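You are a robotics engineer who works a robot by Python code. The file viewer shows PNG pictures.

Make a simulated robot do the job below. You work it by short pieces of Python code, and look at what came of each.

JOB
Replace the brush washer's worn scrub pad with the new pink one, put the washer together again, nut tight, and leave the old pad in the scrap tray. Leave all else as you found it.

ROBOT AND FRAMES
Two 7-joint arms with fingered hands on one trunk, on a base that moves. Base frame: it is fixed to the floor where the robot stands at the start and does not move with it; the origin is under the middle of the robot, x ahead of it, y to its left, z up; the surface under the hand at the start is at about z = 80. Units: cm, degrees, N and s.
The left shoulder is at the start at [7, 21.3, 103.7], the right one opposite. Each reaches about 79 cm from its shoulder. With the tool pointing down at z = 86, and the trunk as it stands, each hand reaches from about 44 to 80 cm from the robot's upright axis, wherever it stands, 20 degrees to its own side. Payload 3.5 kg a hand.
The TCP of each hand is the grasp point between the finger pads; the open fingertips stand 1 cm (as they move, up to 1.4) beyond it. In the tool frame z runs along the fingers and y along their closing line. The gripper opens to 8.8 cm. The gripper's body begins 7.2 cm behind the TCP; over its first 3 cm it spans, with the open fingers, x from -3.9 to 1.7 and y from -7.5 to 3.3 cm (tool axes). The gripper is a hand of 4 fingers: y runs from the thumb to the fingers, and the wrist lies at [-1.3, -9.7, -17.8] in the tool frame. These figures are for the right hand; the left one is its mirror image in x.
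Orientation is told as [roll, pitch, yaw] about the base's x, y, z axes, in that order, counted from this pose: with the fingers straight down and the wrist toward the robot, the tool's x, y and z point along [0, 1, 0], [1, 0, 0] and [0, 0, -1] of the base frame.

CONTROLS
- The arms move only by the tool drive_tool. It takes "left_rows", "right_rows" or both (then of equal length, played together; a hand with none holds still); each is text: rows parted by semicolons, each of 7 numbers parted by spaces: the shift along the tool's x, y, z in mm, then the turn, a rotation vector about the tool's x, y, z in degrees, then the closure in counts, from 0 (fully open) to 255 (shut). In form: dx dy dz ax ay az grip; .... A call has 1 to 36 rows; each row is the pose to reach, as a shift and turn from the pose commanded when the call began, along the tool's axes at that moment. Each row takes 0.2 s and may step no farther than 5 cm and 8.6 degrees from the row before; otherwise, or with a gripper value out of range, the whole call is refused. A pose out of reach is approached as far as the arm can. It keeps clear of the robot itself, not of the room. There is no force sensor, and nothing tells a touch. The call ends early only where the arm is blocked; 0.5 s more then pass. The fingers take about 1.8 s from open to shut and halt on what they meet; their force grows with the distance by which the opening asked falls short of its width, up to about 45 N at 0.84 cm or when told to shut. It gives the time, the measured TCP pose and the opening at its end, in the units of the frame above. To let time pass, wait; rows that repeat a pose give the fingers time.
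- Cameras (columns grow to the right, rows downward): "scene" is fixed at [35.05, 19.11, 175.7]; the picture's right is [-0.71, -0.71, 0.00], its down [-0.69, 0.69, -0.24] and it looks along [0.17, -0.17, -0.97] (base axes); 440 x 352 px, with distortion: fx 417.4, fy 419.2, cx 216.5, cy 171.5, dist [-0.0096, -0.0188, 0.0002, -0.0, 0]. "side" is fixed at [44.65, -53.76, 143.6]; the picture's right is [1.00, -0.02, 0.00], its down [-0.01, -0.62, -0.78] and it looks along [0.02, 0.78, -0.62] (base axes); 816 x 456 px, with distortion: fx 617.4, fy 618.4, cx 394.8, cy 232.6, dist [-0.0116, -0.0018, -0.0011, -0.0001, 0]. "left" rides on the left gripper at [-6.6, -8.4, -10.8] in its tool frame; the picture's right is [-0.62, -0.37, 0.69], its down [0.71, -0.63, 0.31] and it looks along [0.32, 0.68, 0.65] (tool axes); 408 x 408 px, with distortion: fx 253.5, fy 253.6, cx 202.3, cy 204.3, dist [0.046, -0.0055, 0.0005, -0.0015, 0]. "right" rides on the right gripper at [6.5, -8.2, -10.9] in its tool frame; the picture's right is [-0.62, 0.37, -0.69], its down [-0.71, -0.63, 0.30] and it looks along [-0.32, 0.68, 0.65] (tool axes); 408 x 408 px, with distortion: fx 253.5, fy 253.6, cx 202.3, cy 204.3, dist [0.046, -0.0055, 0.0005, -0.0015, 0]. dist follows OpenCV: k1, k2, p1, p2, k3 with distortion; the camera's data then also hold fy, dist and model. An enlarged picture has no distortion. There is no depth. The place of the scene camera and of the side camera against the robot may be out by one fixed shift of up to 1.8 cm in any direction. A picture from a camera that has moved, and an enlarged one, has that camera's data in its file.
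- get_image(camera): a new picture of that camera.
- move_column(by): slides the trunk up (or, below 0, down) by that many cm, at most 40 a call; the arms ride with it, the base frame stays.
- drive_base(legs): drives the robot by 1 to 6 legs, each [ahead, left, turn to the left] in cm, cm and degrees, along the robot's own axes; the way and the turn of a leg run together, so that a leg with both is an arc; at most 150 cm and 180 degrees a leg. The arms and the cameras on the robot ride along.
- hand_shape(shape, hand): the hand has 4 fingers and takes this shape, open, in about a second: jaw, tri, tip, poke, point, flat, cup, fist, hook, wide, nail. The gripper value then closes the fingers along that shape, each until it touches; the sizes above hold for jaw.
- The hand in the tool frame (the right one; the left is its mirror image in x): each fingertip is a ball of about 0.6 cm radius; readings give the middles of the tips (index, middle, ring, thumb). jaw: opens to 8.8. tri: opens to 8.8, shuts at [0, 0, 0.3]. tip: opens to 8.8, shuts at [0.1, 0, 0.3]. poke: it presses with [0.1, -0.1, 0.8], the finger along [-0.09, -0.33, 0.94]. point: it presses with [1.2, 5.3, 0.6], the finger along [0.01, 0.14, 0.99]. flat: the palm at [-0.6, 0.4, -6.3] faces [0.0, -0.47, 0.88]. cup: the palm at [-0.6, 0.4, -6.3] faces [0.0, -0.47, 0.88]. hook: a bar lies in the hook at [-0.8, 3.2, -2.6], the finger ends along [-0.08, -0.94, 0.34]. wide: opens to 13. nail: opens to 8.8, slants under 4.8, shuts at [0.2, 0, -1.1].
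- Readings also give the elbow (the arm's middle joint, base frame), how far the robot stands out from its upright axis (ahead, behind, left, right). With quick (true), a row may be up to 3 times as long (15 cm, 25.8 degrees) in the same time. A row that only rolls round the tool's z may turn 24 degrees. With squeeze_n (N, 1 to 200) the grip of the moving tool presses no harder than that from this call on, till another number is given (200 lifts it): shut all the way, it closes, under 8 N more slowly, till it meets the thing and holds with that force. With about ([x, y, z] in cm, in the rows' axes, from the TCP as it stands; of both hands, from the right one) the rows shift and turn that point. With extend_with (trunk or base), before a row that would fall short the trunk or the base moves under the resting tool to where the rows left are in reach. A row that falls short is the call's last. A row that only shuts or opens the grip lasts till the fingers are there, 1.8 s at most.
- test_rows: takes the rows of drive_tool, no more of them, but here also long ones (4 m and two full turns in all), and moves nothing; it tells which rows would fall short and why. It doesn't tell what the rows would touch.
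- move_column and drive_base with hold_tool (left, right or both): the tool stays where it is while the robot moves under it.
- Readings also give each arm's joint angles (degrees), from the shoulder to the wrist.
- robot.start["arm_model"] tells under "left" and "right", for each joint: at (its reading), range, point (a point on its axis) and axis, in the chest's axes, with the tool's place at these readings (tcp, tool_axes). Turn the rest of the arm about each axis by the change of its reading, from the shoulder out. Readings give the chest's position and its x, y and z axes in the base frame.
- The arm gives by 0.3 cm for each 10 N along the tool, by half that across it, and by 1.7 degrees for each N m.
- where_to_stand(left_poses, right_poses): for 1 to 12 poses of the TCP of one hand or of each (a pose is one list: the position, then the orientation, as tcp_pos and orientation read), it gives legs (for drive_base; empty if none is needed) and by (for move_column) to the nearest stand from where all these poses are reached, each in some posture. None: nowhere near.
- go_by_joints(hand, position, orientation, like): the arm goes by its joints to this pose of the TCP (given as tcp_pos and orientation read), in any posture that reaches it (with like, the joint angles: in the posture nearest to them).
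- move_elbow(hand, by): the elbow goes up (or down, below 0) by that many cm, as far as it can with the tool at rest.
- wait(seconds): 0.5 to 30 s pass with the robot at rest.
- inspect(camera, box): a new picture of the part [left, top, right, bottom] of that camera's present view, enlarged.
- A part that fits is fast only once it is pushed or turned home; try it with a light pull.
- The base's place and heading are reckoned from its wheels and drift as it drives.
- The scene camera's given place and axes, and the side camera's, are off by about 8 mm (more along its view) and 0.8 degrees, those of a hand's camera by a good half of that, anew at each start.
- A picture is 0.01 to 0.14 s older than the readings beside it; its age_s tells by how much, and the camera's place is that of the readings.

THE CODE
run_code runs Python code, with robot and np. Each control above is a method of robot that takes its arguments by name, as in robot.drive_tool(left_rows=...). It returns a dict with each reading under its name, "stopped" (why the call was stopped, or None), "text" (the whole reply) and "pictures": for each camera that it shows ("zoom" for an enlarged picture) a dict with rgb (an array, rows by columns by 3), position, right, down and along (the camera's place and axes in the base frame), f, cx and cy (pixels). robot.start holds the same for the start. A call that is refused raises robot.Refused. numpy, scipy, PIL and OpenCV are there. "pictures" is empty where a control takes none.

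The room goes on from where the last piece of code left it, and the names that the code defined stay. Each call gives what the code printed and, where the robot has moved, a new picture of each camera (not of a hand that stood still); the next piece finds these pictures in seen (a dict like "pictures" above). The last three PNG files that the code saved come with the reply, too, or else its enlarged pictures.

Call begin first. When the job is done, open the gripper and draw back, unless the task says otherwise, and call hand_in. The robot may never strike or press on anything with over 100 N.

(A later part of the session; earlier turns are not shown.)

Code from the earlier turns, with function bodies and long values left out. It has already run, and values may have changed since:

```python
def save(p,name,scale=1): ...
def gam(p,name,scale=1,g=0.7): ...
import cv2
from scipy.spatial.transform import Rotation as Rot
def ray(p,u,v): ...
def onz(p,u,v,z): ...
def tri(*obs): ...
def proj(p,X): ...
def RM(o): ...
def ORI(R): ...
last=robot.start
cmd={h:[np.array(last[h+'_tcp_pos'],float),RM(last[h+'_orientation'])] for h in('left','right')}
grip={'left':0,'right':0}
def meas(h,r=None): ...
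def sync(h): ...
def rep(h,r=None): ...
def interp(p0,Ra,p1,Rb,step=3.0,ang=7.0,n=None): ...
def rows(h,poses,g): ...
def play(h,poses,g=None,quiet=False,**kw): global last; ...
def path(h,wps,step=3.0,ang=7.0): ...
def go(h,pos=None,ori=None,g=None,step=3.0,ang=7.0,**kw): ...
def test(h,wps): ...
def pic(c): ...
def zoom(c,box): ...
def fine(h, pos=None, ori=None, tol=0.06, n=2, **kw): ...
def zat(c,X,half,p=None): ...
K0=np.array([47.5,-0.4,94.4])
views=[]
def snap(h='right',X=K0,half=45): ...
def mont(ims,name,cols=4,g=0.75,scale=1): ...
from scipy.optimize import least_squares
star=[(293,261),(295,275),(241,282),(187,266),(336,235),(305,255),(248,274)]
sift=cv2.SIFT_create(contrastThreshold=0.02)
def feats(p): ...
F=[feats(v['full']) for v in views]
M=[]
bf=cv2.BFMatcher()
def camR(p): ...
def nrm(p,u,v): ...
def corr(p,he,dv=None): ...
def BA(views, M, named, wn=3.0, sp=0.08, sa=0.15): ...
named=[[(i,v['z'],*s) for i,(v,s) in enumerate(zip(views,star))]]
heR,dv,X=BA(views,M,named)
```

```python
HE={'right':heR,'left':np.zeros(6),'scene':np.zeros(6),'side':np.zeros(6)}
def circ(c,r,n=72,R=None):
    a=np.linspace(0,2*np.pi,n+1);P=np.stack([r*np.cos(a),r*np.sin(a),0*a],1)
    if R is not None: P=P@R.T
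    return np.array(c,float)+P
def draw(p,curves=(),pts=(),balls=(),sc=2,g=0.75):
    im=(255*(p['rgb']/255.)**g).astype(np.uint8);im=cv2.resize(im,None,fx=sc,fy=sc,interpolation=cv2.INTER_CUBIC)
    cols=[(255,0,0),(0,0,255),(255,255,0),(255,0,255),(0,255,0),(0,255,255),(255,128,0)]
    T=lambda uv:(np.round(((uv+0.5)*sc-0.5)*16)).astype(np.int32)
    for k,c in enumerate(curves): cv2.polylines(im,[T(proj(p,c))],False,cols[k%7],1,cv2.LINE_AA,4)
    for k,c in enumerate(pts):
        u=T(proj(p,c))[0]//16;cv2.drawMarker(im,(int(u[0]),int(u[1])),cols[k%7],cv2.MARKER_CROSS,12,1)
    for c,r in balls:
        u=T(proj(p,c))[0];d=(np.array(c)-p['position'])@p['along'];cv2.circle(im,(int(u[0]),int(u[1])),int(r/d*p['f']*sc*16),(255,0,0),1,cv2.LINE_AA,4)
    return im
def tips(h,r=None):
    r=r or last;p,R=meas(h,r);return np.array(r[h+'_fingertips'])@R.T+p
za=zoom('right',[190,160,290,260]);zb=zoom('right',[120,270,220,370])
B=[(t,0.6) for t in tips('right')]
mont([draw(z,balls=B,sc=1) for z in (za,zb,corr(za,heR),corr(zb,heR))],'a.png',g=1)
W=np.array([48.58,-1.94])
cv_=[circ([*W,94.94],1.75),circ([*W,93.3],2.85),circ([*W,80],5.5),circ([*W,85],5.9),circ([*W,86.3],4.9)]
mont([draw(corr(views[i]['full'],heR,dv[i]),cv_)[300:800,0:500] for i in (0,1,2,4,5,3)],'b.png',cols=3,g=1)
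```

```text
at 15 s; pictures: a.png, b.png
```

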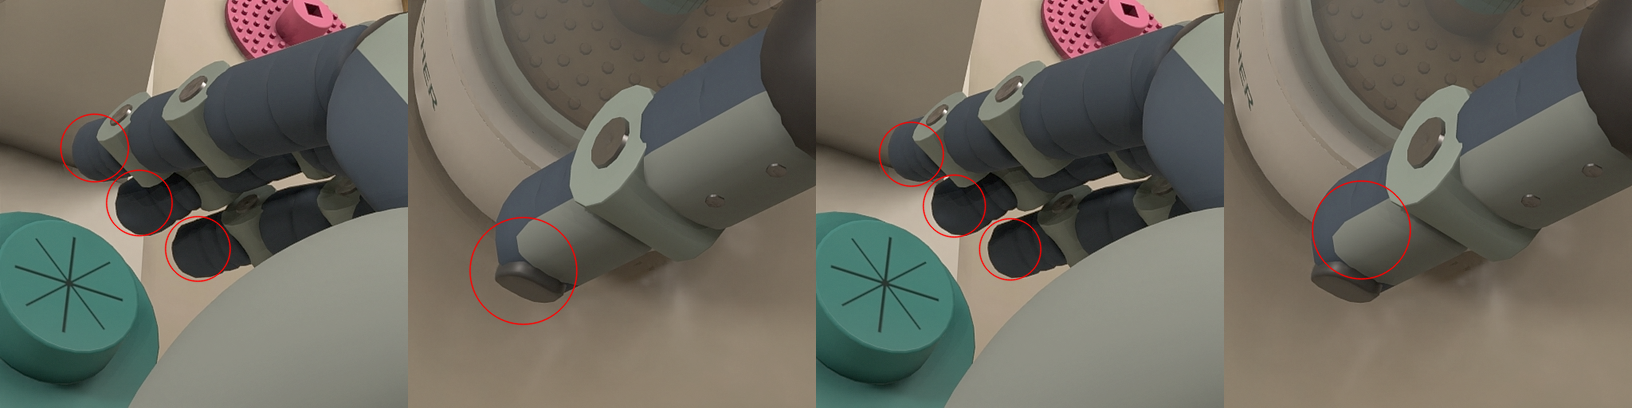

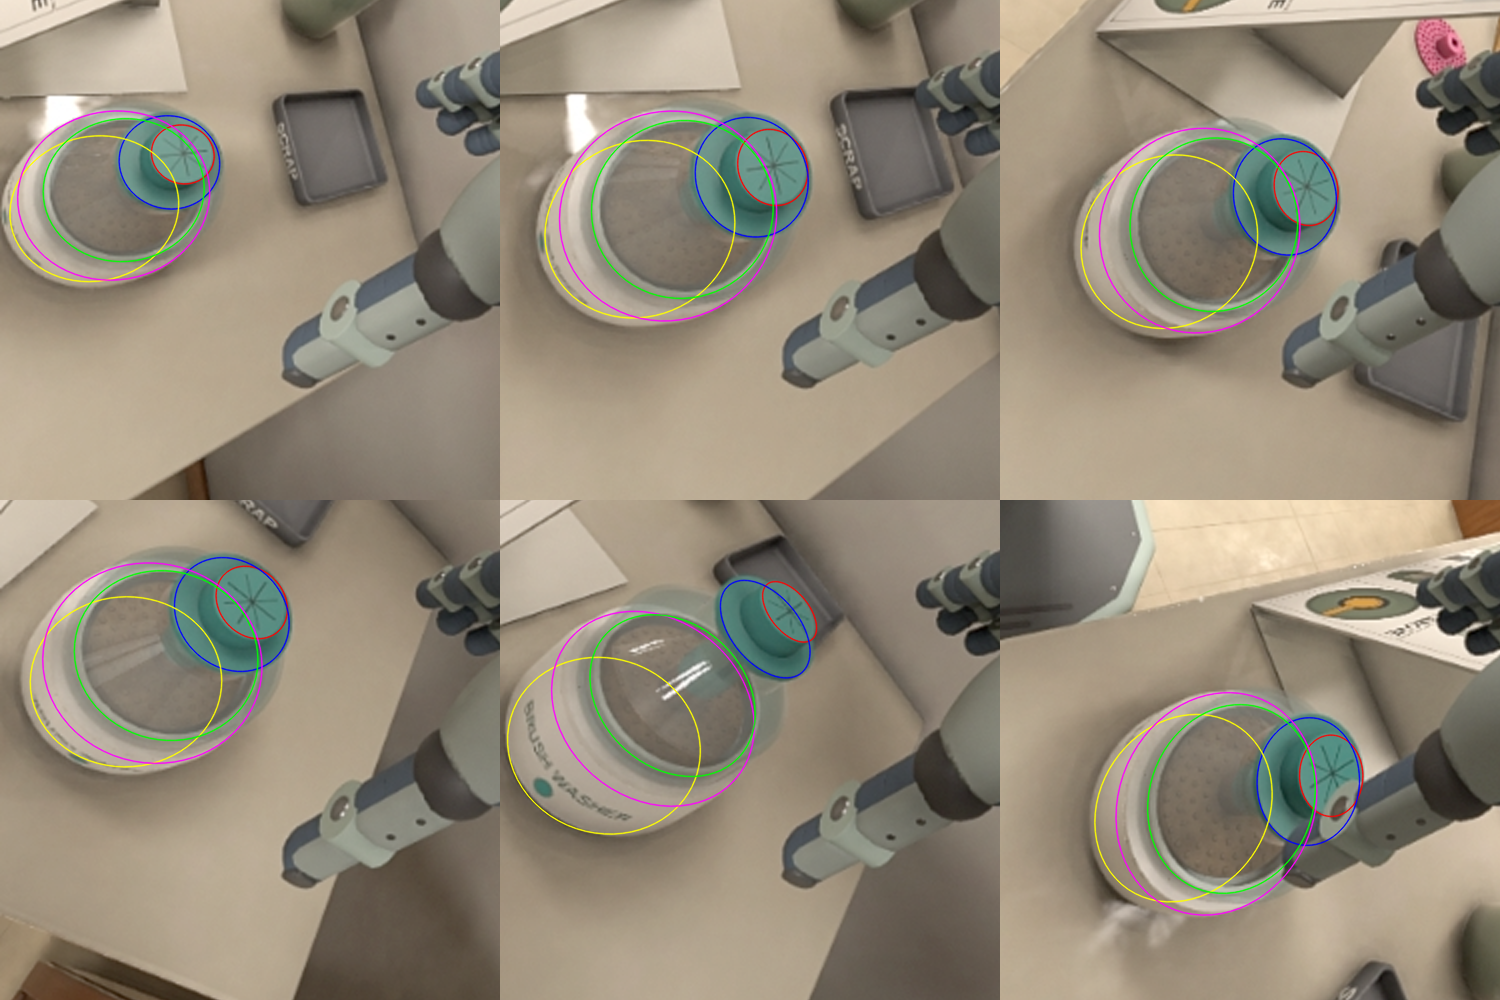

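```python
fine('right',(48.6,-6,104),(0,0,60),n=0)
def shape(h,s):
    global last
    last=robot.hand_shape(shape=s,hand=h);grip[h]=0
def setg(h,g,n=1,quiet=False,**kw):
    play(h,[tuple(cmd[h])]*n,g,quiet=True,**kw)
    if not quiet: print(g,'gap',last[h+'_finger_gap'],last[h+'_fingertips'],last[h+'_tcp_pos'],last[h+'_orientation'])
shape('right','tri');print(last['right_fingertips'])
for g in (60,100,130,160,180,210):
    setg('right',g)
    if g==160: pa=pic('right');ps=zat('side',cmd['right'][0]+[0,0,4],60)
setg('right',100)
gam(pa,'a.png',2);gam(ps,'b.png')
```

```text
right t 16.6 pos [48.4, -6.03, 103.99] ori [0.2, -0.3, 59.7] gap 8.79 | cmd [ 48.4   -6.03 103.99] [ 0.2 -0.3 59.7] | q [142.7, 31.6, 61.6, 98.2, 40.8, -35.0, -62.8] elb [23.63, -34.58, 123.69] chest 103.77  
[[0.67, 4.87, 0.18], [-0.69, 5.06, 0.29], [-2.06, -0.55, -4.42], [-0.03, -5.02, 0.11]]
60 gap 6.59 [[0.71, 3.83, 0.38], [-0.64, 3.96, 0.29], [-2.14, -0.61, -4.74], [-0.05, -3.73, 0.3]] [48.43, -6.06, 103.96] [0.3, -0.3, 59.8]
100 gap 5.16 [[0.64, 3.22, 0.29], [-0.74, 3.15, 0.23], [-2.14, -0.61, -4.74], [-0.02, -3.22, 0.24]] [48.43, -6.06, 103.96] [0.3, -0.3, 59.8]
130 gap 4.16 [[0.75, 2.87, 0.31], [-0.73, 2.67, 0.3], [-2.06, -0.59, -4.65], [0.03, -2.69, 0.22]] [48.43, -6.06, 103.96] [0.3, -0.3, 59.8]
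160 gap 3.08 [[0.7, 2.28, 0.39], [-0.72, 2.15, 0.28], [-2.06, -0.59, -4.65], [-0.02, -2.19, 0.32]] [48.43, -6.06, 103.96] [0.3, -0.3, 59.8]
180 gap 2.66 [[0.74, 1.91, 0.31], [-0.69, 1.94, 0.36], [-2.06, -0.59, -4.65], [-0.09, -1.92, 0.21]] [48.43, -6.06, 103.96] [0.3, -0.3, 59.8]
210 gap 1.32 [[0.68, 1.26, 0.31], [-0.68, 1.26, 0.31], [-2.06, -0.59, -4.65], [0.02, -1.29, 0.32]] [48.43, -6.06, 103.96] [0.3, -0.3, 59.8]
100 gap 5.45 [[0.66, 3.16, 0.31], [-0.7, 3.14, 0.28], [-2.06, -0.59, -4.65], [0.02, -3.35, 0.28]] [48.43, -6.06, 103.96] [0.3, -0.3, 59.8]
at 25 s; pictures: scene, right, side, a.png, b.png
```

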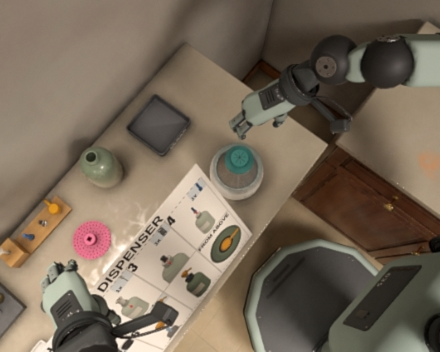

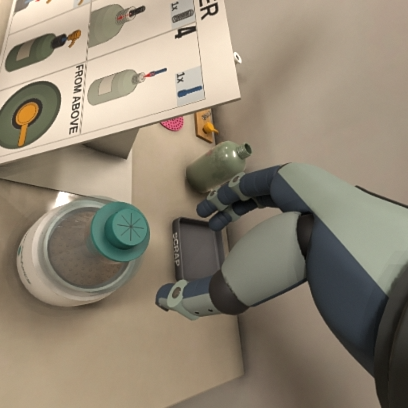

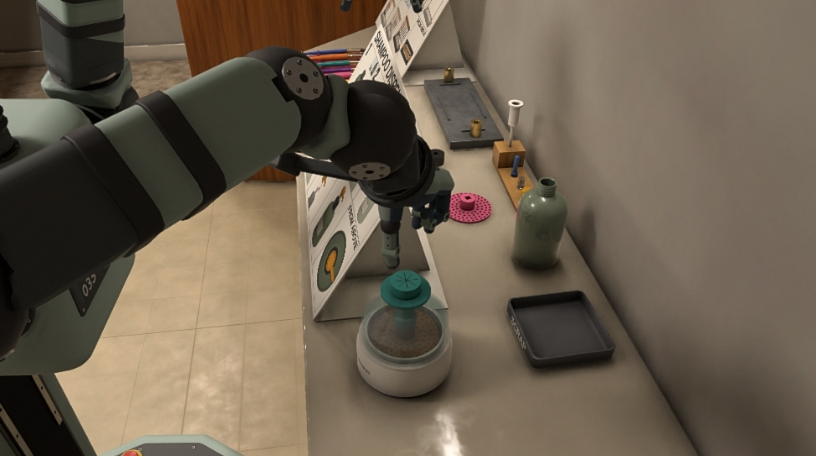

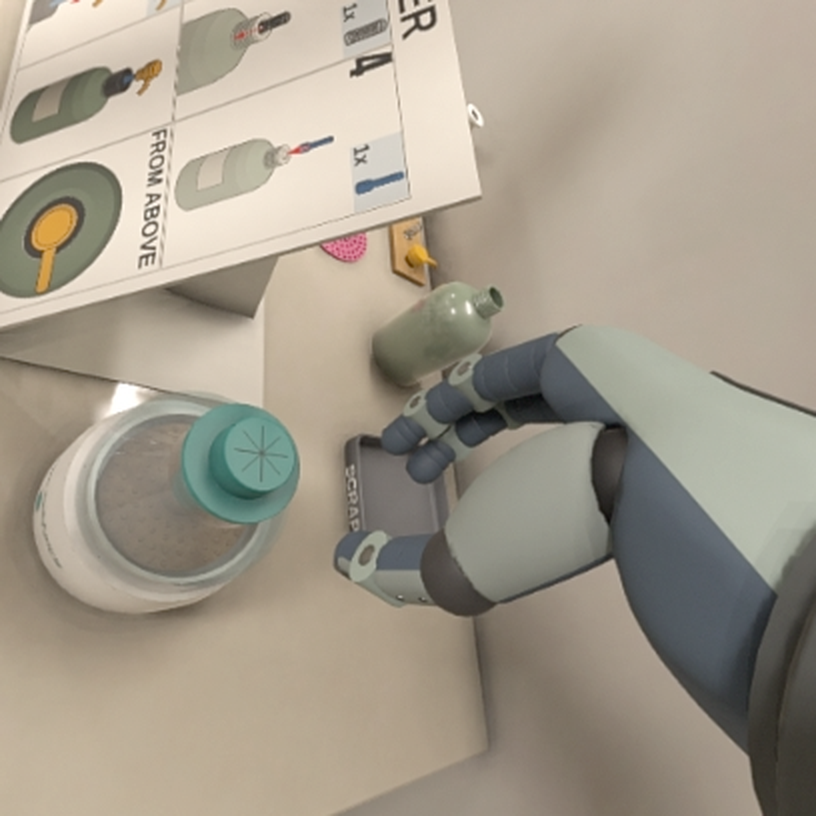

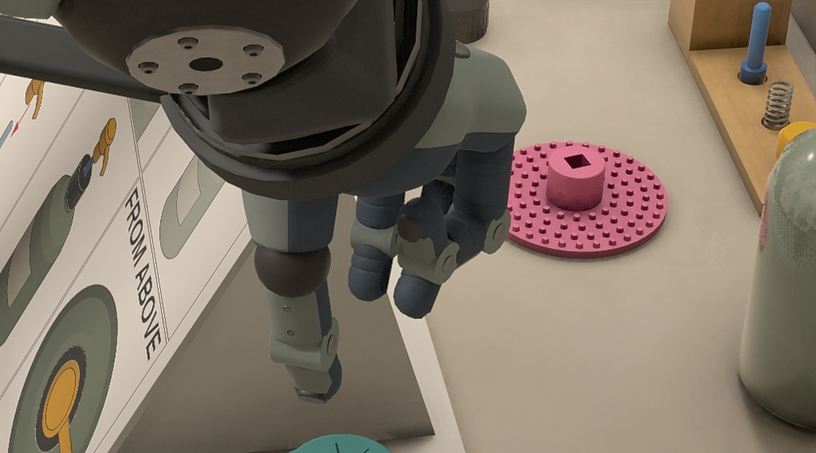

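```python
V=[corr(v['full'],heR,d) for v,d in zip(views,dv)]
print('card top',tri((V[0],157,112),(V[1],232,79),(V[2],293,153),(V[5],193,49),(V[6],306,89)))
print('card bottom',tri((V[2],50,164),(V[3],127,202),(V[6],107,208)))
print('plate corner',tri((V[0],93,196),(V[1],119.5,193),(V[4],48,157),(V[5],63,190)))
print('bottle',tri((V[0],192,125),(V[1],227,113),(V[3],321,388)))
print('pad',tri((V[2],228,174),(V[6],265,162)))
print('tray',[onz(V[4],*q,82) for q in [(126,89),(176,132),(150,167),(96,126)]])
print('table end',onz(corr(pa,heR),244,375,80))
fine('right',(48.58,-1.98,99),(0,0,55))
fine('right',(48.55,-1.98,94.5),(0,0,55),step=1.5)
za=zat('right',cmd['right'][0],80);ps=zat('side',cmd['right'][0],60)
mont([draw(corr(za,heR),[circ([*W,94.94],1.8),circ([*W,93.35],2.95)])],'a.png',g=1);gam(ps,'b.png')
```

```text
card top (array([ 51.1 ,   7.06, 106.71]), [0.13, 0.06, 0.22, 0.09, 0.08])
card bottom (array([36.2 ,  5.93, 80.26]), [0.14, 0.1, 0.1])
plate corner (array([54.73,  7.4 , 81.12]), [0.2, 0.19, 0.34, 0.16])
bottle (array([70.11, 19.44, 93.79]), [0.22, 0.29, 0.17])
pad (array([57.65, 23.47, 88.14]), [0.16, 0.16])
tray [array([74.27,  9.57, 82.  ]), array([77.6 , -1.65, 82.  ]), array([65.72, -2.76, 82.  ]), array([63.21,  7.13, 82.  ])]
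table end [ 82.5  -17.74  80.  ]
right t 27.3 pos [48.72, -1.76, 98.9] ori [0.0, 0.2, 55.2] gap 5.48 | cmd [48.72 -1.76 98.9 ] [ 0.   0.2 55.2] | q [137.6, 26.5, 62.2, 102.7, 38.4, -23.0, -53.9] elb [26.63, -32.33, 122.89] chest 103.77  
right t 29.4 pos [48.74, -1.79, 94.64] ori [0.1, -0.1, 54.9] gap 5.48 | cmd [48.74 -1.79 94.64] [ 0.1 -0.1 54.9] | q [132.8, 27.3, 61.1, 106.4, 36.3, -15.8, -54.3] elb [27.92, -32.38, 121.5] chest 103.71
at 29 s; pictures: scene, right, side, a.png, b.png
```

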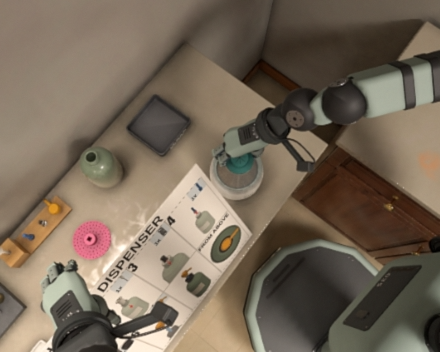

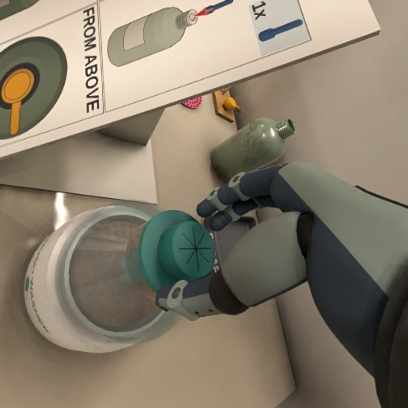

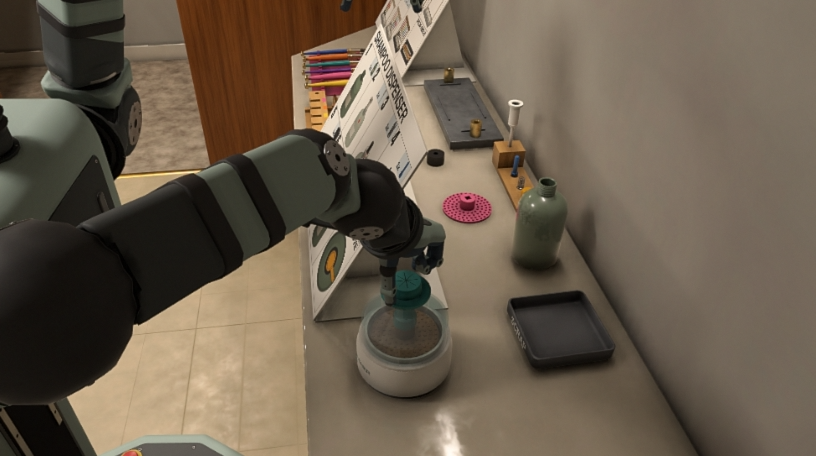

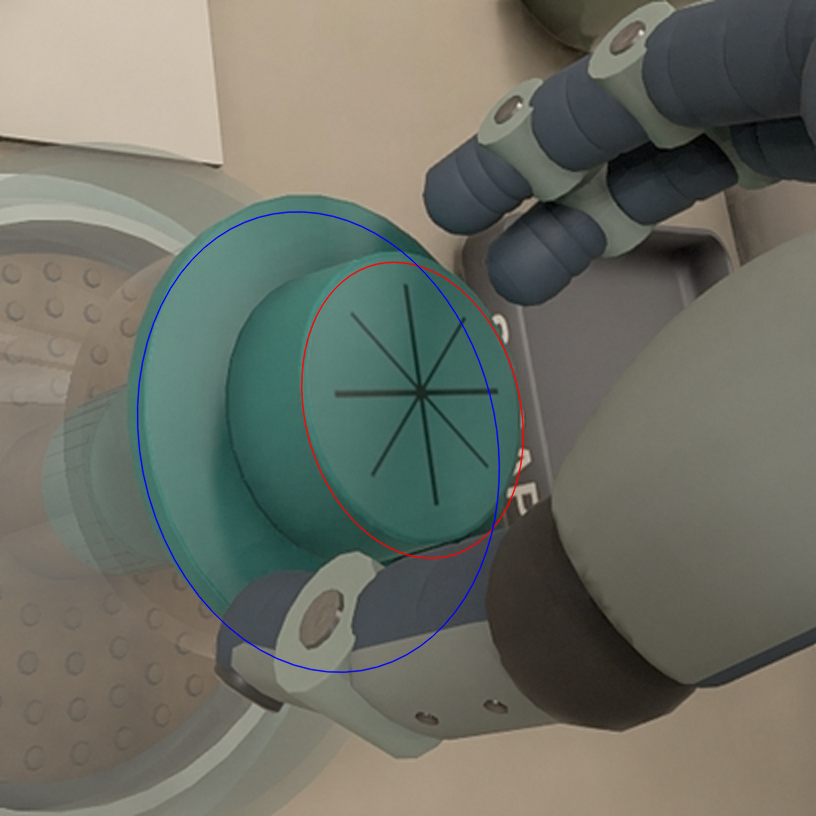

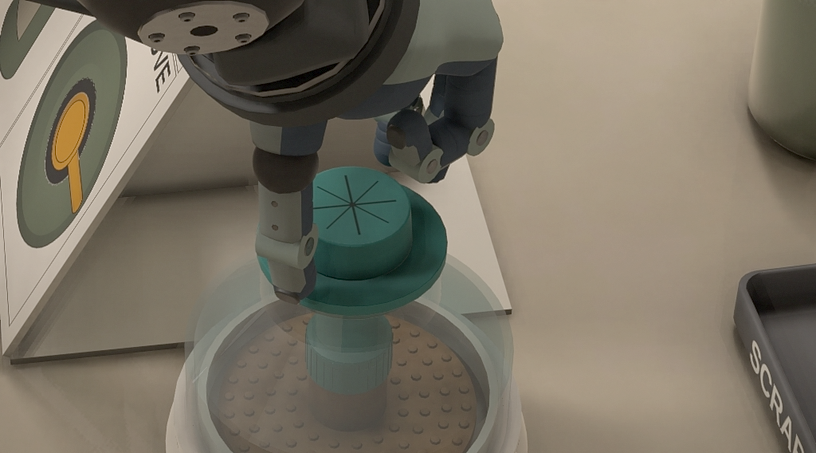

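```python
LOG={'left':[],'right':[]}
_play=play
def play(h,poses,g=None,quiet=False,**kw):
    r=_play(h,poses,g,True,**kw)
    p,R=meas(h);e=np.concatenate([p-cmd[h][0],Rot.from_matrix(R@cmd[h][1].T).as_rotvec(degrees=True)]);LOG[h].append(e)
    if not quiet: rep(h)
    return r
def rep(h,r=None):
    r=r or last;p,R=meas(h,r)
    print(h,'t',r['t'],'cmd',cmd[h][0],ORI(cmd[h][1]).round(1),'err',p-cmd[h][0],Rot.from_matrix(R@cmd[h][1].T).as_rotvec(degrees=True).round(1),'gap',r[h+'_finger_gap'],'q',r[h+'_joint angles'],'STOP '+r['stopped'] if r['stopped'] else '')
# mean camera pose in tool frame
def camtool(vs,he):
    t=np.mean([v['pose'][1].T@(v['full']['position']-v['pose'][0]) for v in vs],0)
    R=Rot.from_matrix([v['pose'][1].T@camR(v['full']) for v in vs]).mean().as_matrix()
    return t+R@he[:3],R@Rot.from_rotvec(he[3:],degrees=True).as_matrix()
TC={'right':camtool(views,heR)};print(TC)
def attach(p,h,pose=None):
    P,R=pose or cmd[h];q=dict(p);q['position']=P+R@TC[h][0];q['right'],q['down'],q['along']=(R@TC[h][1]).T;return q
print('star from cmd',onz(attach(za,'right'),421/2-.25,393/2-.25,94.94),cmd['right'][0])
X=onz(attach(za,'right'),421/2-.25,393/2-.25,94.94)
go('right',cmd['right'][0]+[(X-cmd['right'][0])[0]*0.7,(X-cmd['right'][0])[1]*0.7,-0.12])
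setg('right',255,squeeze_n=15)
zb=zat('right',cmd['right'][0],80)
go('right',cmd['right'][0]+[0,0,1.0],step=0.34)
zc=zat('right',cmd['right'][0],80)
ps=zoom('side',[340,250,480,410])
mont([zb,zc],'a.png',scale=1.5);gam(ps,'b.png')
```

```text
{'right': (array([  6.7 ,  -9.03, -11.88]), array([[-0.63, -0.71, -0.31],
       [ 0.37, -0.63,  0.69],
       [-0.68,  0.31,  0.66]]))}
star from cmd [48.69 -1.79 94.94] [48.74 -1.79 94.64]
right t 29.8 cmd [48.71 -1.79 94.52] [ 0.1 -0.1 54.9] err [0.   0.03 0.09] [-0.   0.  -0.1] gap 5.48 q [132.8, 27.3, 61.1, 106.5, 36.3, -15.7, -54.3] 
255 gap 2.99 [[0.72, 1.88, 0.26], [-0.74, 1.91, 0.3], [-2.05, -0.63, -4.71], [0.05, -2.46, 0.26]] [48.55, -1.91, 94.52] [0.1, -0.1, 54.8]
right t 32.3 cmd [48.71 -1.79 95.52] [ 0.1 -0.1 54.9] err [-0.17 -0.16 -0.06] [-0.   0.  -0.1] gap 2.87 q [134.0, 27.3, 61.3, 106.0, 36.8, -17.2, -54.0]
at 32 s; pictures: scene, right, side, a.png, b.png
```

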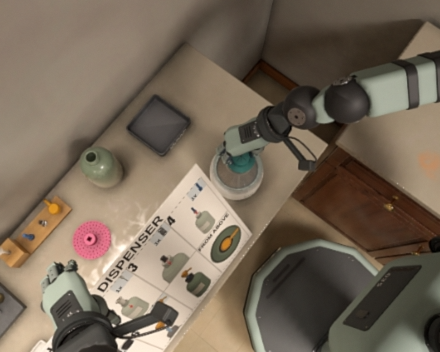

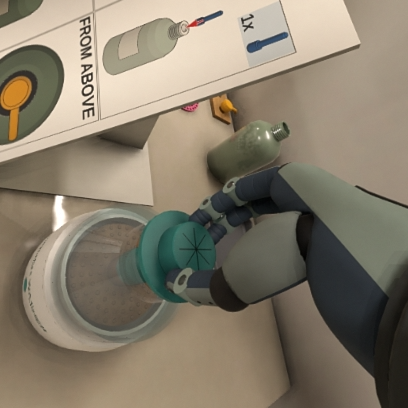

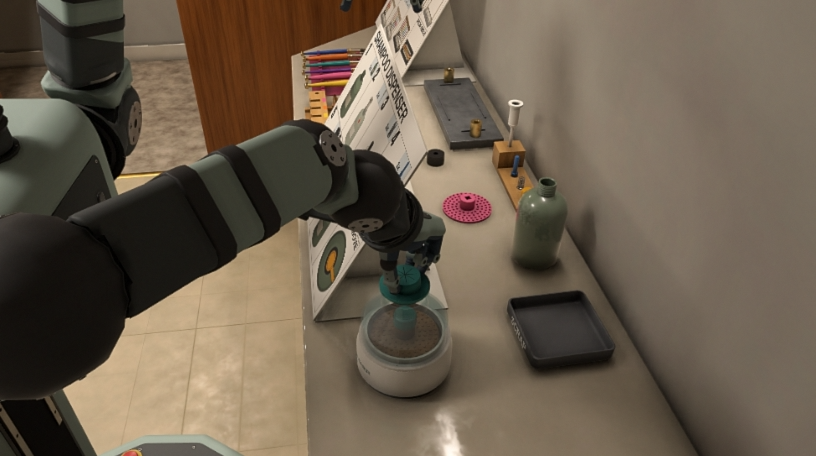

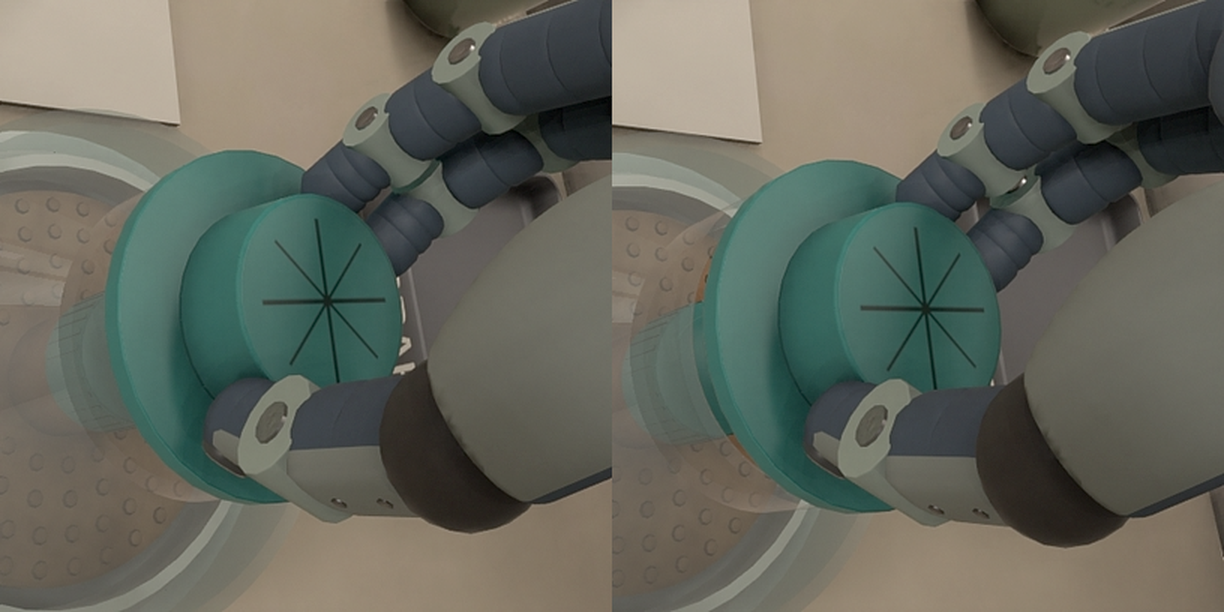

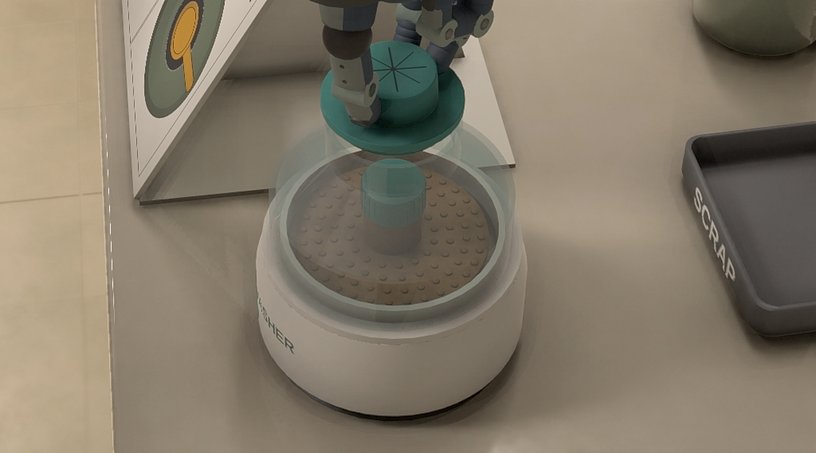

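```python
cap_grasp=[cmd['right'][0]-[0,0,1.0],cmd['right'][1].copy()]
go('right',cmd['right'][0]+[0,0,3.0],step=0.75)
z1=zoom('right',[60,180,260,380])
go('right',(52,-9,100),(0,0,55),step=2)
go('right',(54,-9,101),(-25,0,30),step=2,ang=4)
z2=zat('side',cmd['right'][0],45)
z3=zoom('side',[340,265,476,341])
gam(z1,'a.png',2);gam(z2,'b.png');gam(z3,'c.png',1.5)
```

```text
right t 33.6 cmd [48.71 -1.79 98.52] [ 0.1 -0.1 54.9] err [-0.1  -0.15 -0.07] [0. 0. 0.] gap 2.83 q [137.0, 26.8, 62.2, 103.5, 38.2, -21.8, -53.6] 
right t 35.2 cmd [ 52.  -9. 100.] [ 0.  0. 55.] err [-0.3  -0.12 -0.02] [-0.2 -0.2  0.2] gap 2.75 q [138.5, 33.7, 57.6, 96.9, 40.1, -30.1, -66.1] 
right t 37.3 cmd [ 54.  -9. 101.] [-25.   0.  30.] err [-0.01 -0.11 -0.03] [-0.2 -0.   0.1] gap 2.75 q [146.8, 14.9, 54.9, 102.4, 56.2, -5.9, -43.1]
at 37 s; pictures: scene, right, side, a.png, b.png, c.png
```

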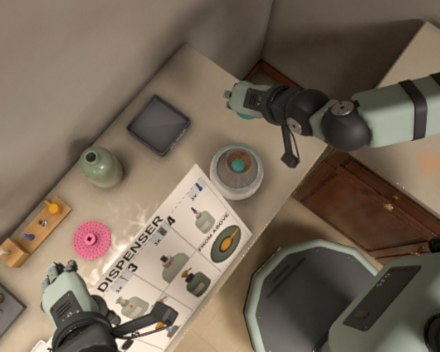

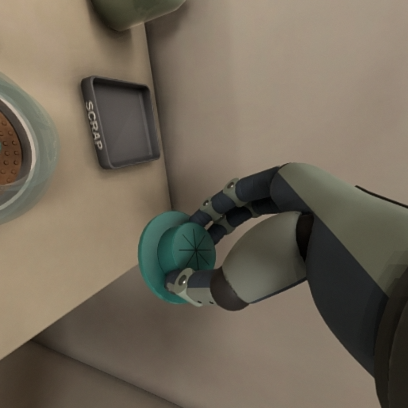

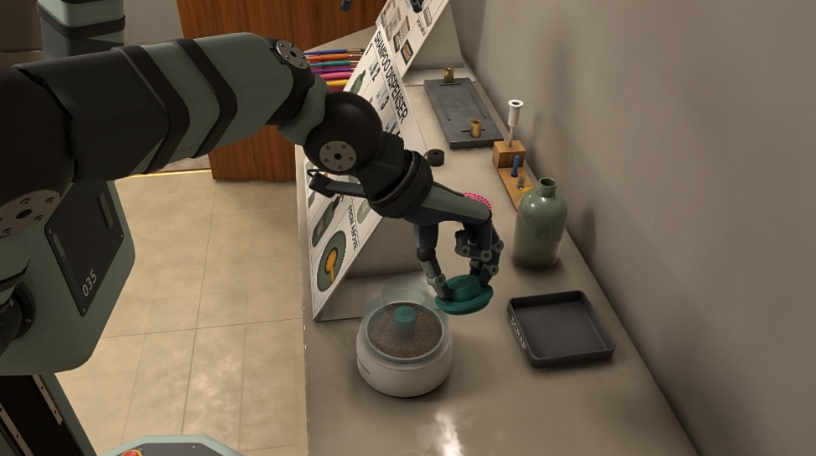

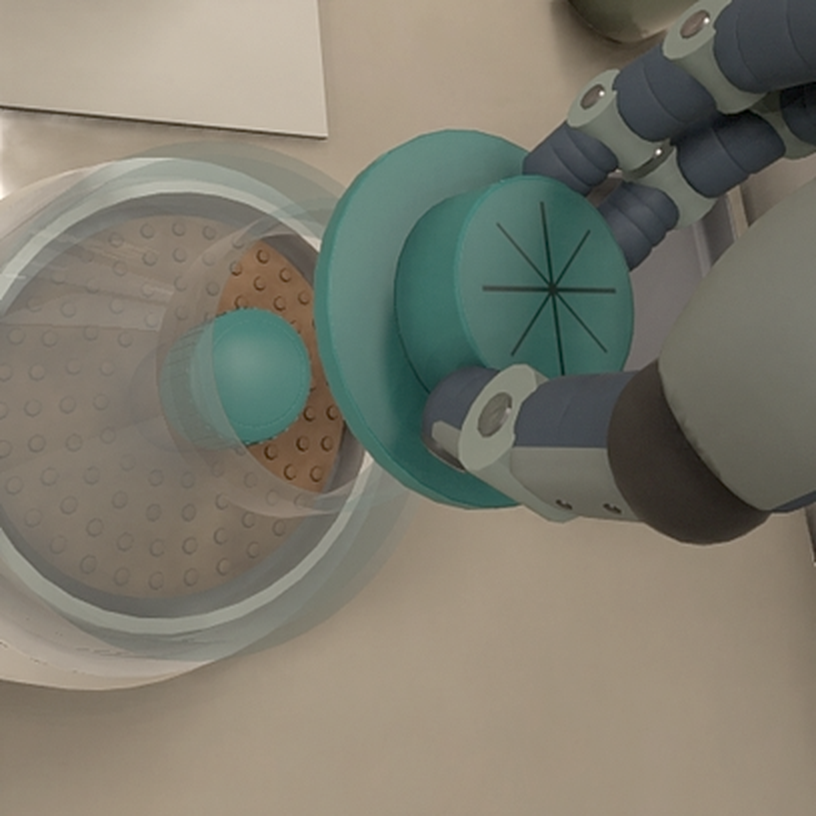

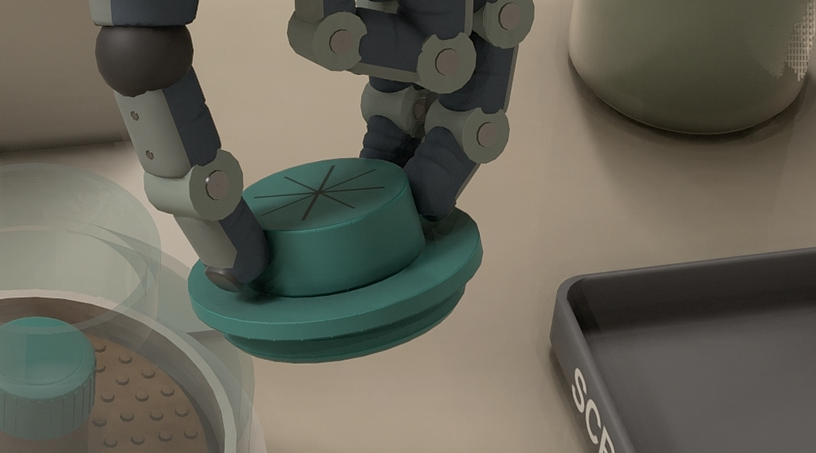

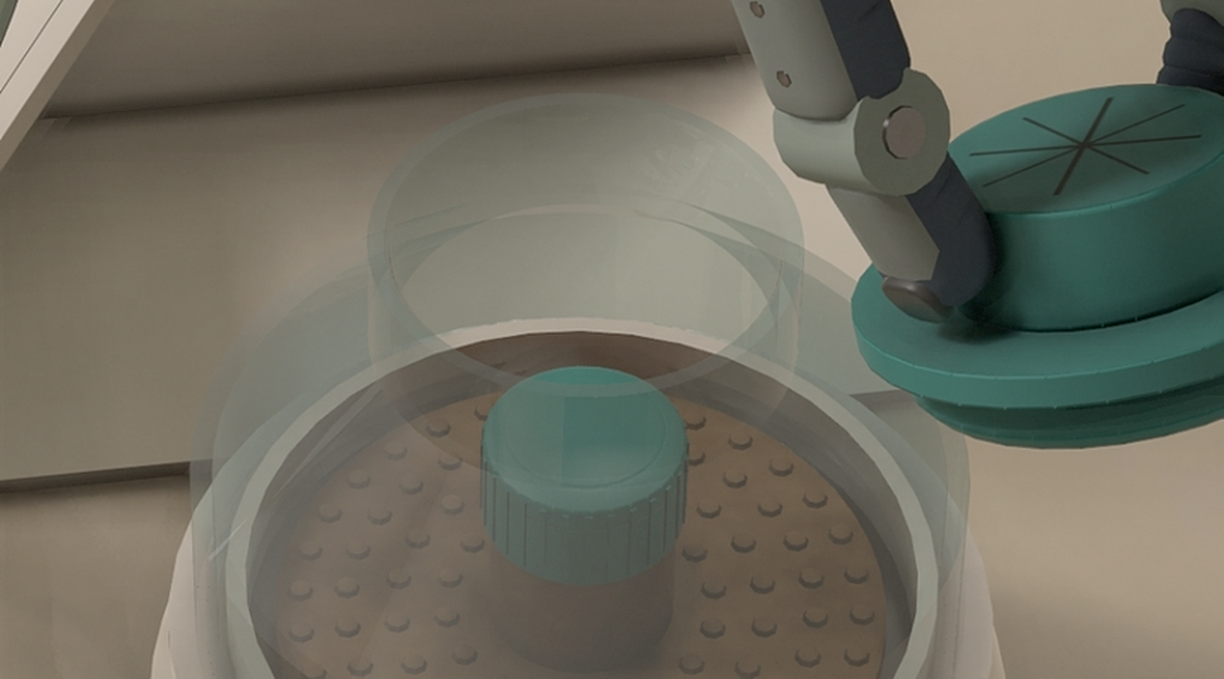

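```python
CAPP=np.array([69.5,-10.5])
go('right',(60,-10.5,98),(0,0,55),step=2.5,ang=5)
go('right',(*CAPP,92),(0,0,55),step=2.5)
go('right',(*CAPP,84),(0,0,55),step=2)
zs=[]
for z in (83.0,82.6,82.3):
    go('right',(*CAPP,z),step=0.4)
    zs.append(zoom('right',[120,180,260,320]))
mont(zs,'a.png')
gam(zat('side',(*CAPP,83),45),'b.png')
```

```text
right t 39.3 cmd [ 60.  -10.5  98. ] [ 0.  0. 55.] err [-0.05 -0.16  0.04] [-0.3 -0.3  0.1] gap 2.71 q [130.0, 24.7, 51.8, 74.7, 34.5, -38.3, -73.8] 
right t 41.4 cmd [ 69.5 -10.5  92. ] [ 0.  0. 55.] err [ 0.03 -0.09  0.21] [-0.2 -0.3  0.1] gap 2.71 q [109.4, 5.9, 41.9, 30.1, 22.9, -56.8, -75.9] 
right t 42.6 cmd [ 69.5 -10.5  84. ] [ 0.  0. 55.] err [-0.09 -0.16 -0.13] [-0.1 -0.4 -0.1] gap 2.71 q [102.8, 8.7, 43.6, 35.9, 19.0, -47.1, -77.2] 
right t 43.5 cmd [ 69.5 -10.5  83. ] [ 0.  0. 55.] err [ 0.1  -0.07  0.22] [-0.2 -0.2 -0.1] gap 2.71 q [101.7, 8.3, 43.4, 35.1, 18.4, -46.9, -77.2] 
right t 44.1 cmd [ 69.5 -10.5  82.6] [ 0.  0. 55.] err [ 0.   -0.02  0.15] [-0.2 -0.2 -0.1] gap 2.73 q [101.2, 8.1, 43.3, 34.5, 18.0, -46.9, -77.1] 
right t 44.5 cmd [ 69.5 -10.5  82.3] [ 0.  0. 55.] err [0.07 0.   0.17] [-0.2 -0.3 -0.1] gap 2.74 q [100.8, 8.1, 43.3, 34.3, 17.8, -46.8, -77.2]
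at 44 s; pictures: scene, right, side, a.png, b.png
```

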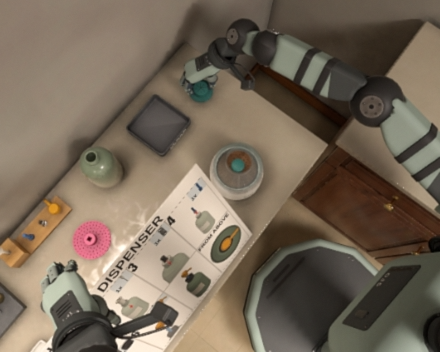

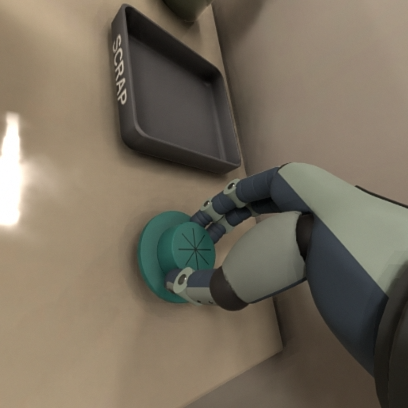

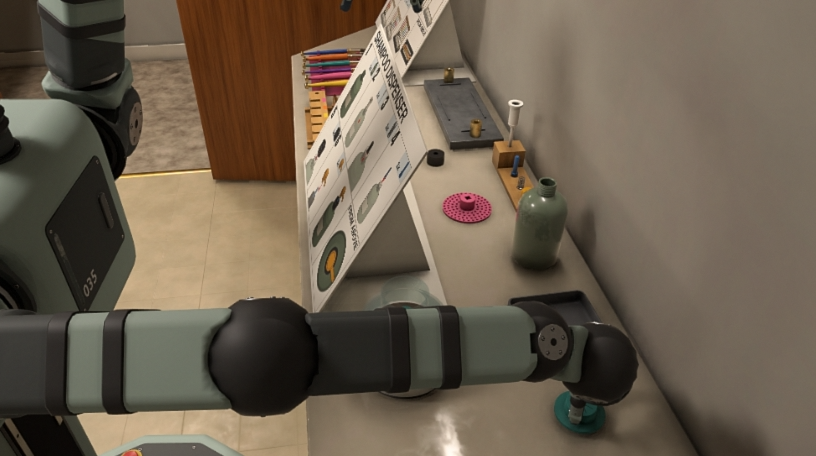

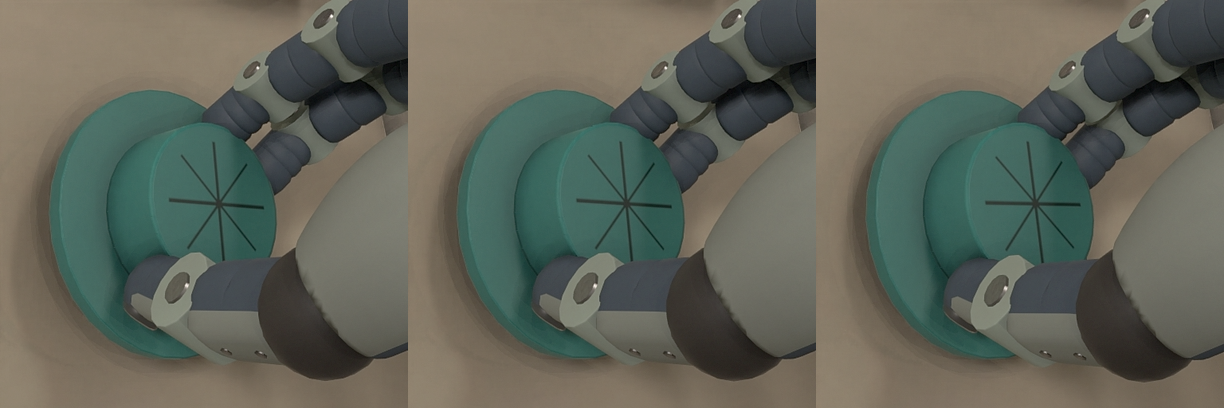

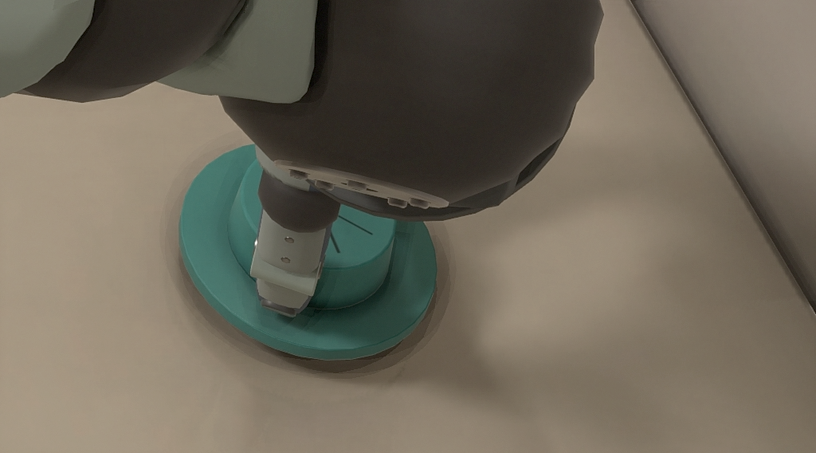

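```python
go('right',(*CAPP,82.15),step=0.4)
zs=[zoom('right',[120,180,260,320])]
setg('right',100,n=2)
zs.append(zoom('right',[120,180,260,320]));capz=attach(zs[-1],'right')
go('right',(*CAPP,86),step=1.0)
zs.append(zat('right',(*CAPP,82),70))
go('right',(62,-10,100),step=3,g=0)
go('right',(48.55,-1.95,99),step=3)
z1=attach(zoom('right',[30,170,250,390]),'right')
mont(zs,'a.png')
mont([draw(z1,[circ([*W,92.95],2.85),circ([*W,91],2.85),circ([*W,90],5.1)],sc=3)],'b.png',g=1)
```

```text
right t 44.8 cmd [ 69.5  -10.5   82.15] [ 0.  0. 55.] err [0.04 0.01 0.29] [-0.2 -0.7 -0.1] gap 2.73 q [100.9, 8.3, 43.4, 34.9, 17.8, -46.3, -77.2] 
100 gap 5.35 [[0.69, 3.34, 0.29], [-0.67, 3.3, 0.33], [-2.09, -0.61, -4.59], [-0.04, -3.34, 0.21]] [69.58, -10.67, 82.2] [-0.4, 0.1, 55.0]
right t 47.6 cmd [ 69.5 -10.5  86. ] [ 0.  0. 55.] err [-0.25 -0.06  0.08] [-0.3 -0.3  0. ] gap 5.35 q [103.8, 7.9, 47.4, 33.3, 26.1, -48.6, -82.3] 
right t 49.4 cmd [ 62. -10. 100.] [ 0.  0. 55.] err [-0.17 -0.13 -0.07] [-0.2 -0.3 -0. ] gap 8.71 q [128.3, 19.9, 53.1, 64.4, 37.6, -43.4, -76.6] 
right t 51.6 cmd [48.55 -1.95 99.  ] [ 0.  0. 55.] err [-0.1  -0.35  0.07] [-0.2 -0.3 -0. ] gap 8.71 q [136.1, 28.1, 65.3, 103.6, 41.7, -21.7, -55.1]
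at 52 s; pictures: scene, right, side, a.png, b.png
```

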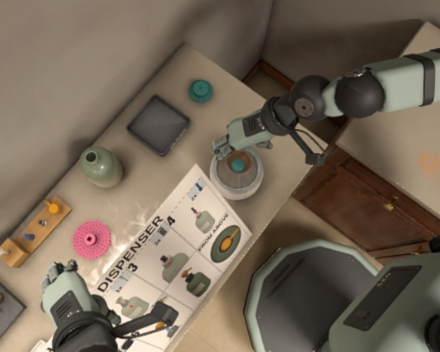

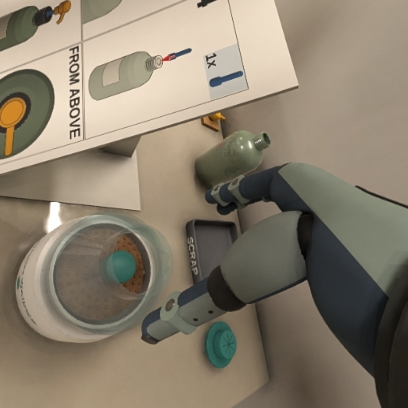

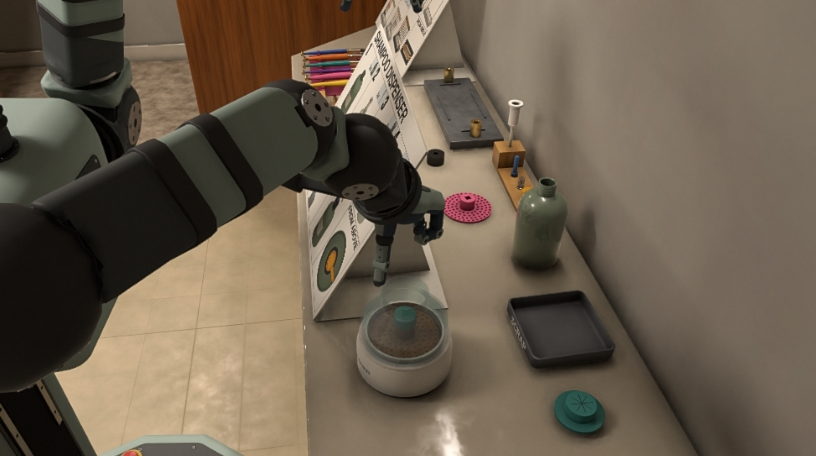

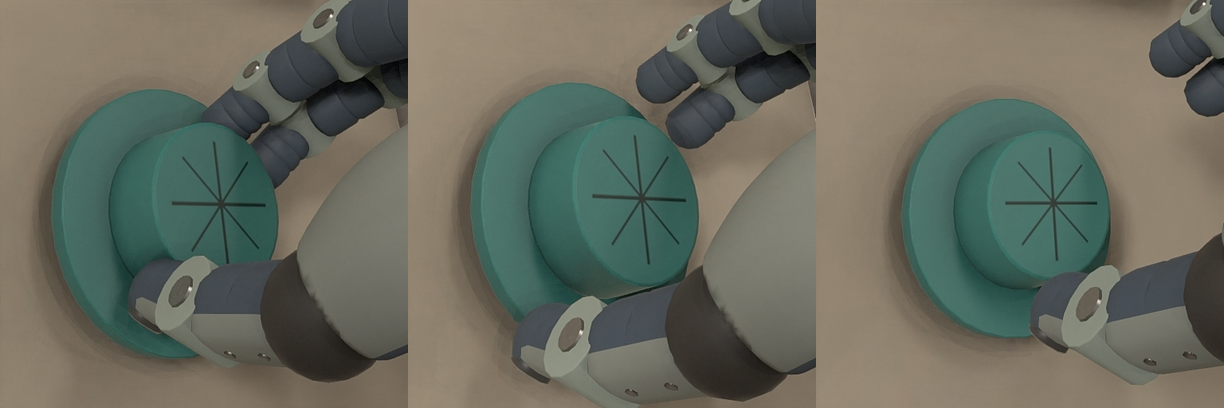

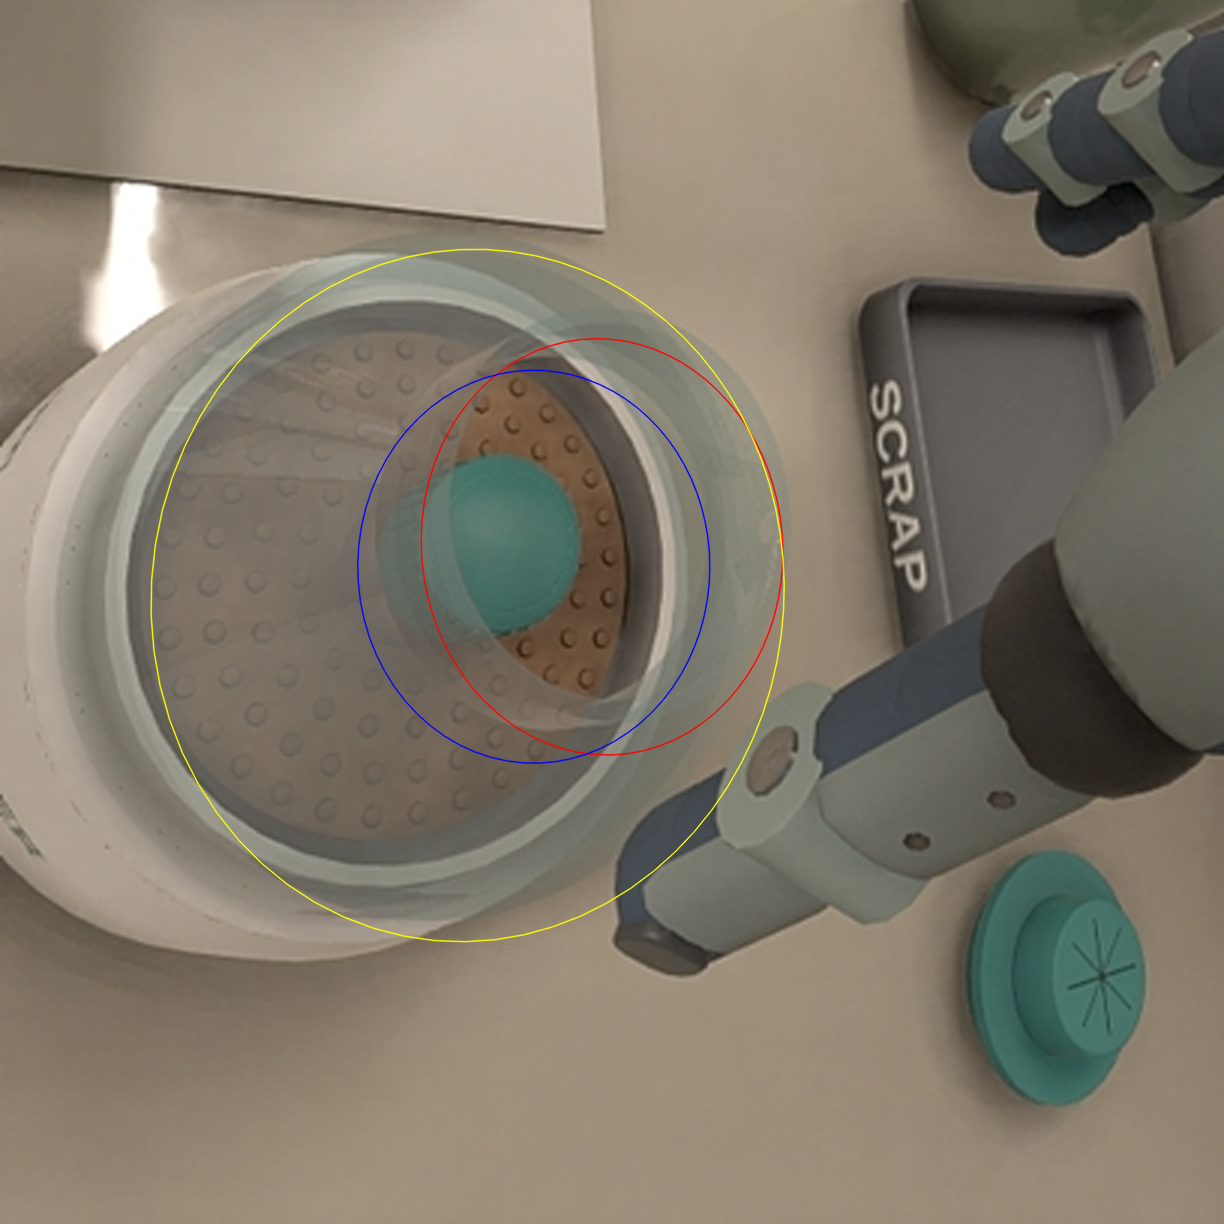

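```python
def rebase(h,n=6):
    e=np.mean(LOG[h][-n:],0);cmd[h][0]=cmd[h][0]+e[:3];cmd[h][1]=Rot.from_rotvec(e[3:],degrees=True).as_matrix()@cmd[h][1];LOG[h].clear();print('rebase',e)
print(np.array(LOG['right']))
rebase('right',20)
zc=zoom('side',[540,380,620,440]);sc_=zoom('scene',[175,70,225,110])
zk=zoom('side',[380,120,480,176]);zb_=zoom('side',[290,290,390,346])
print(onz(capz,642-408,198,82.75))
mont([zc,zk,zb_,sc_],'a.png',cols=2)
```

```text
[[ 0.    0.03  0.09 -0.    0.   -0.1 ]
 [-0.16 -0.12  0.   -0.    0.   -0.1 ]
 [-0.17 -0.16 -0.06 -0.    0.   -0.1 ]
 [-0.1  -0.15 -0.07  0.    0.    0.  ]
 [-0.3  -0.12 -0.02 -0.17 -0.25  0.2 ]
 [-0.01 -0.11 -0.03 -0.22 -0.01  0.1 ]
 [-0.05 -0.16  0.04 -0.31 -0.27  0.1 ]
 [ 0.03 -0.09  0.21 -0.23 -0.33  0.1 ]
 [-0.09 -0.16 -0.13 -0.15 -0.38 -0.1 ]
 [ 0.1  -0.07  0.22 -0.17 -0.25 -0.1 ]
 [ 0.   -0.02  0.15 -0.17 -0.25 -0.1 ]
 [ 0.07  0.    0.17 -0.23 -0.33 -0.1 ]
 [ 0.04  0.01  0.29 -0.24 -0.69 -0.1 ]
 [ 0.08 -0.17  0.05 -0.31 -0.27  0.  ]
 [-0.25 -0.06  0.08 -0.31 -0.27  0.  ]
 [-0.17 -0.13 -0.07 -0.23 -0.33 -0.  ]
 [-0.1  -0.35  0.07 -0.23 -0.33 -0.  ]]
rebase [-0.06 -0.11  0.06 -0.18 -0.23 -0.02]
[ 69.58 -10.49  82.75]
at 52 s; pictures: a.png
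```

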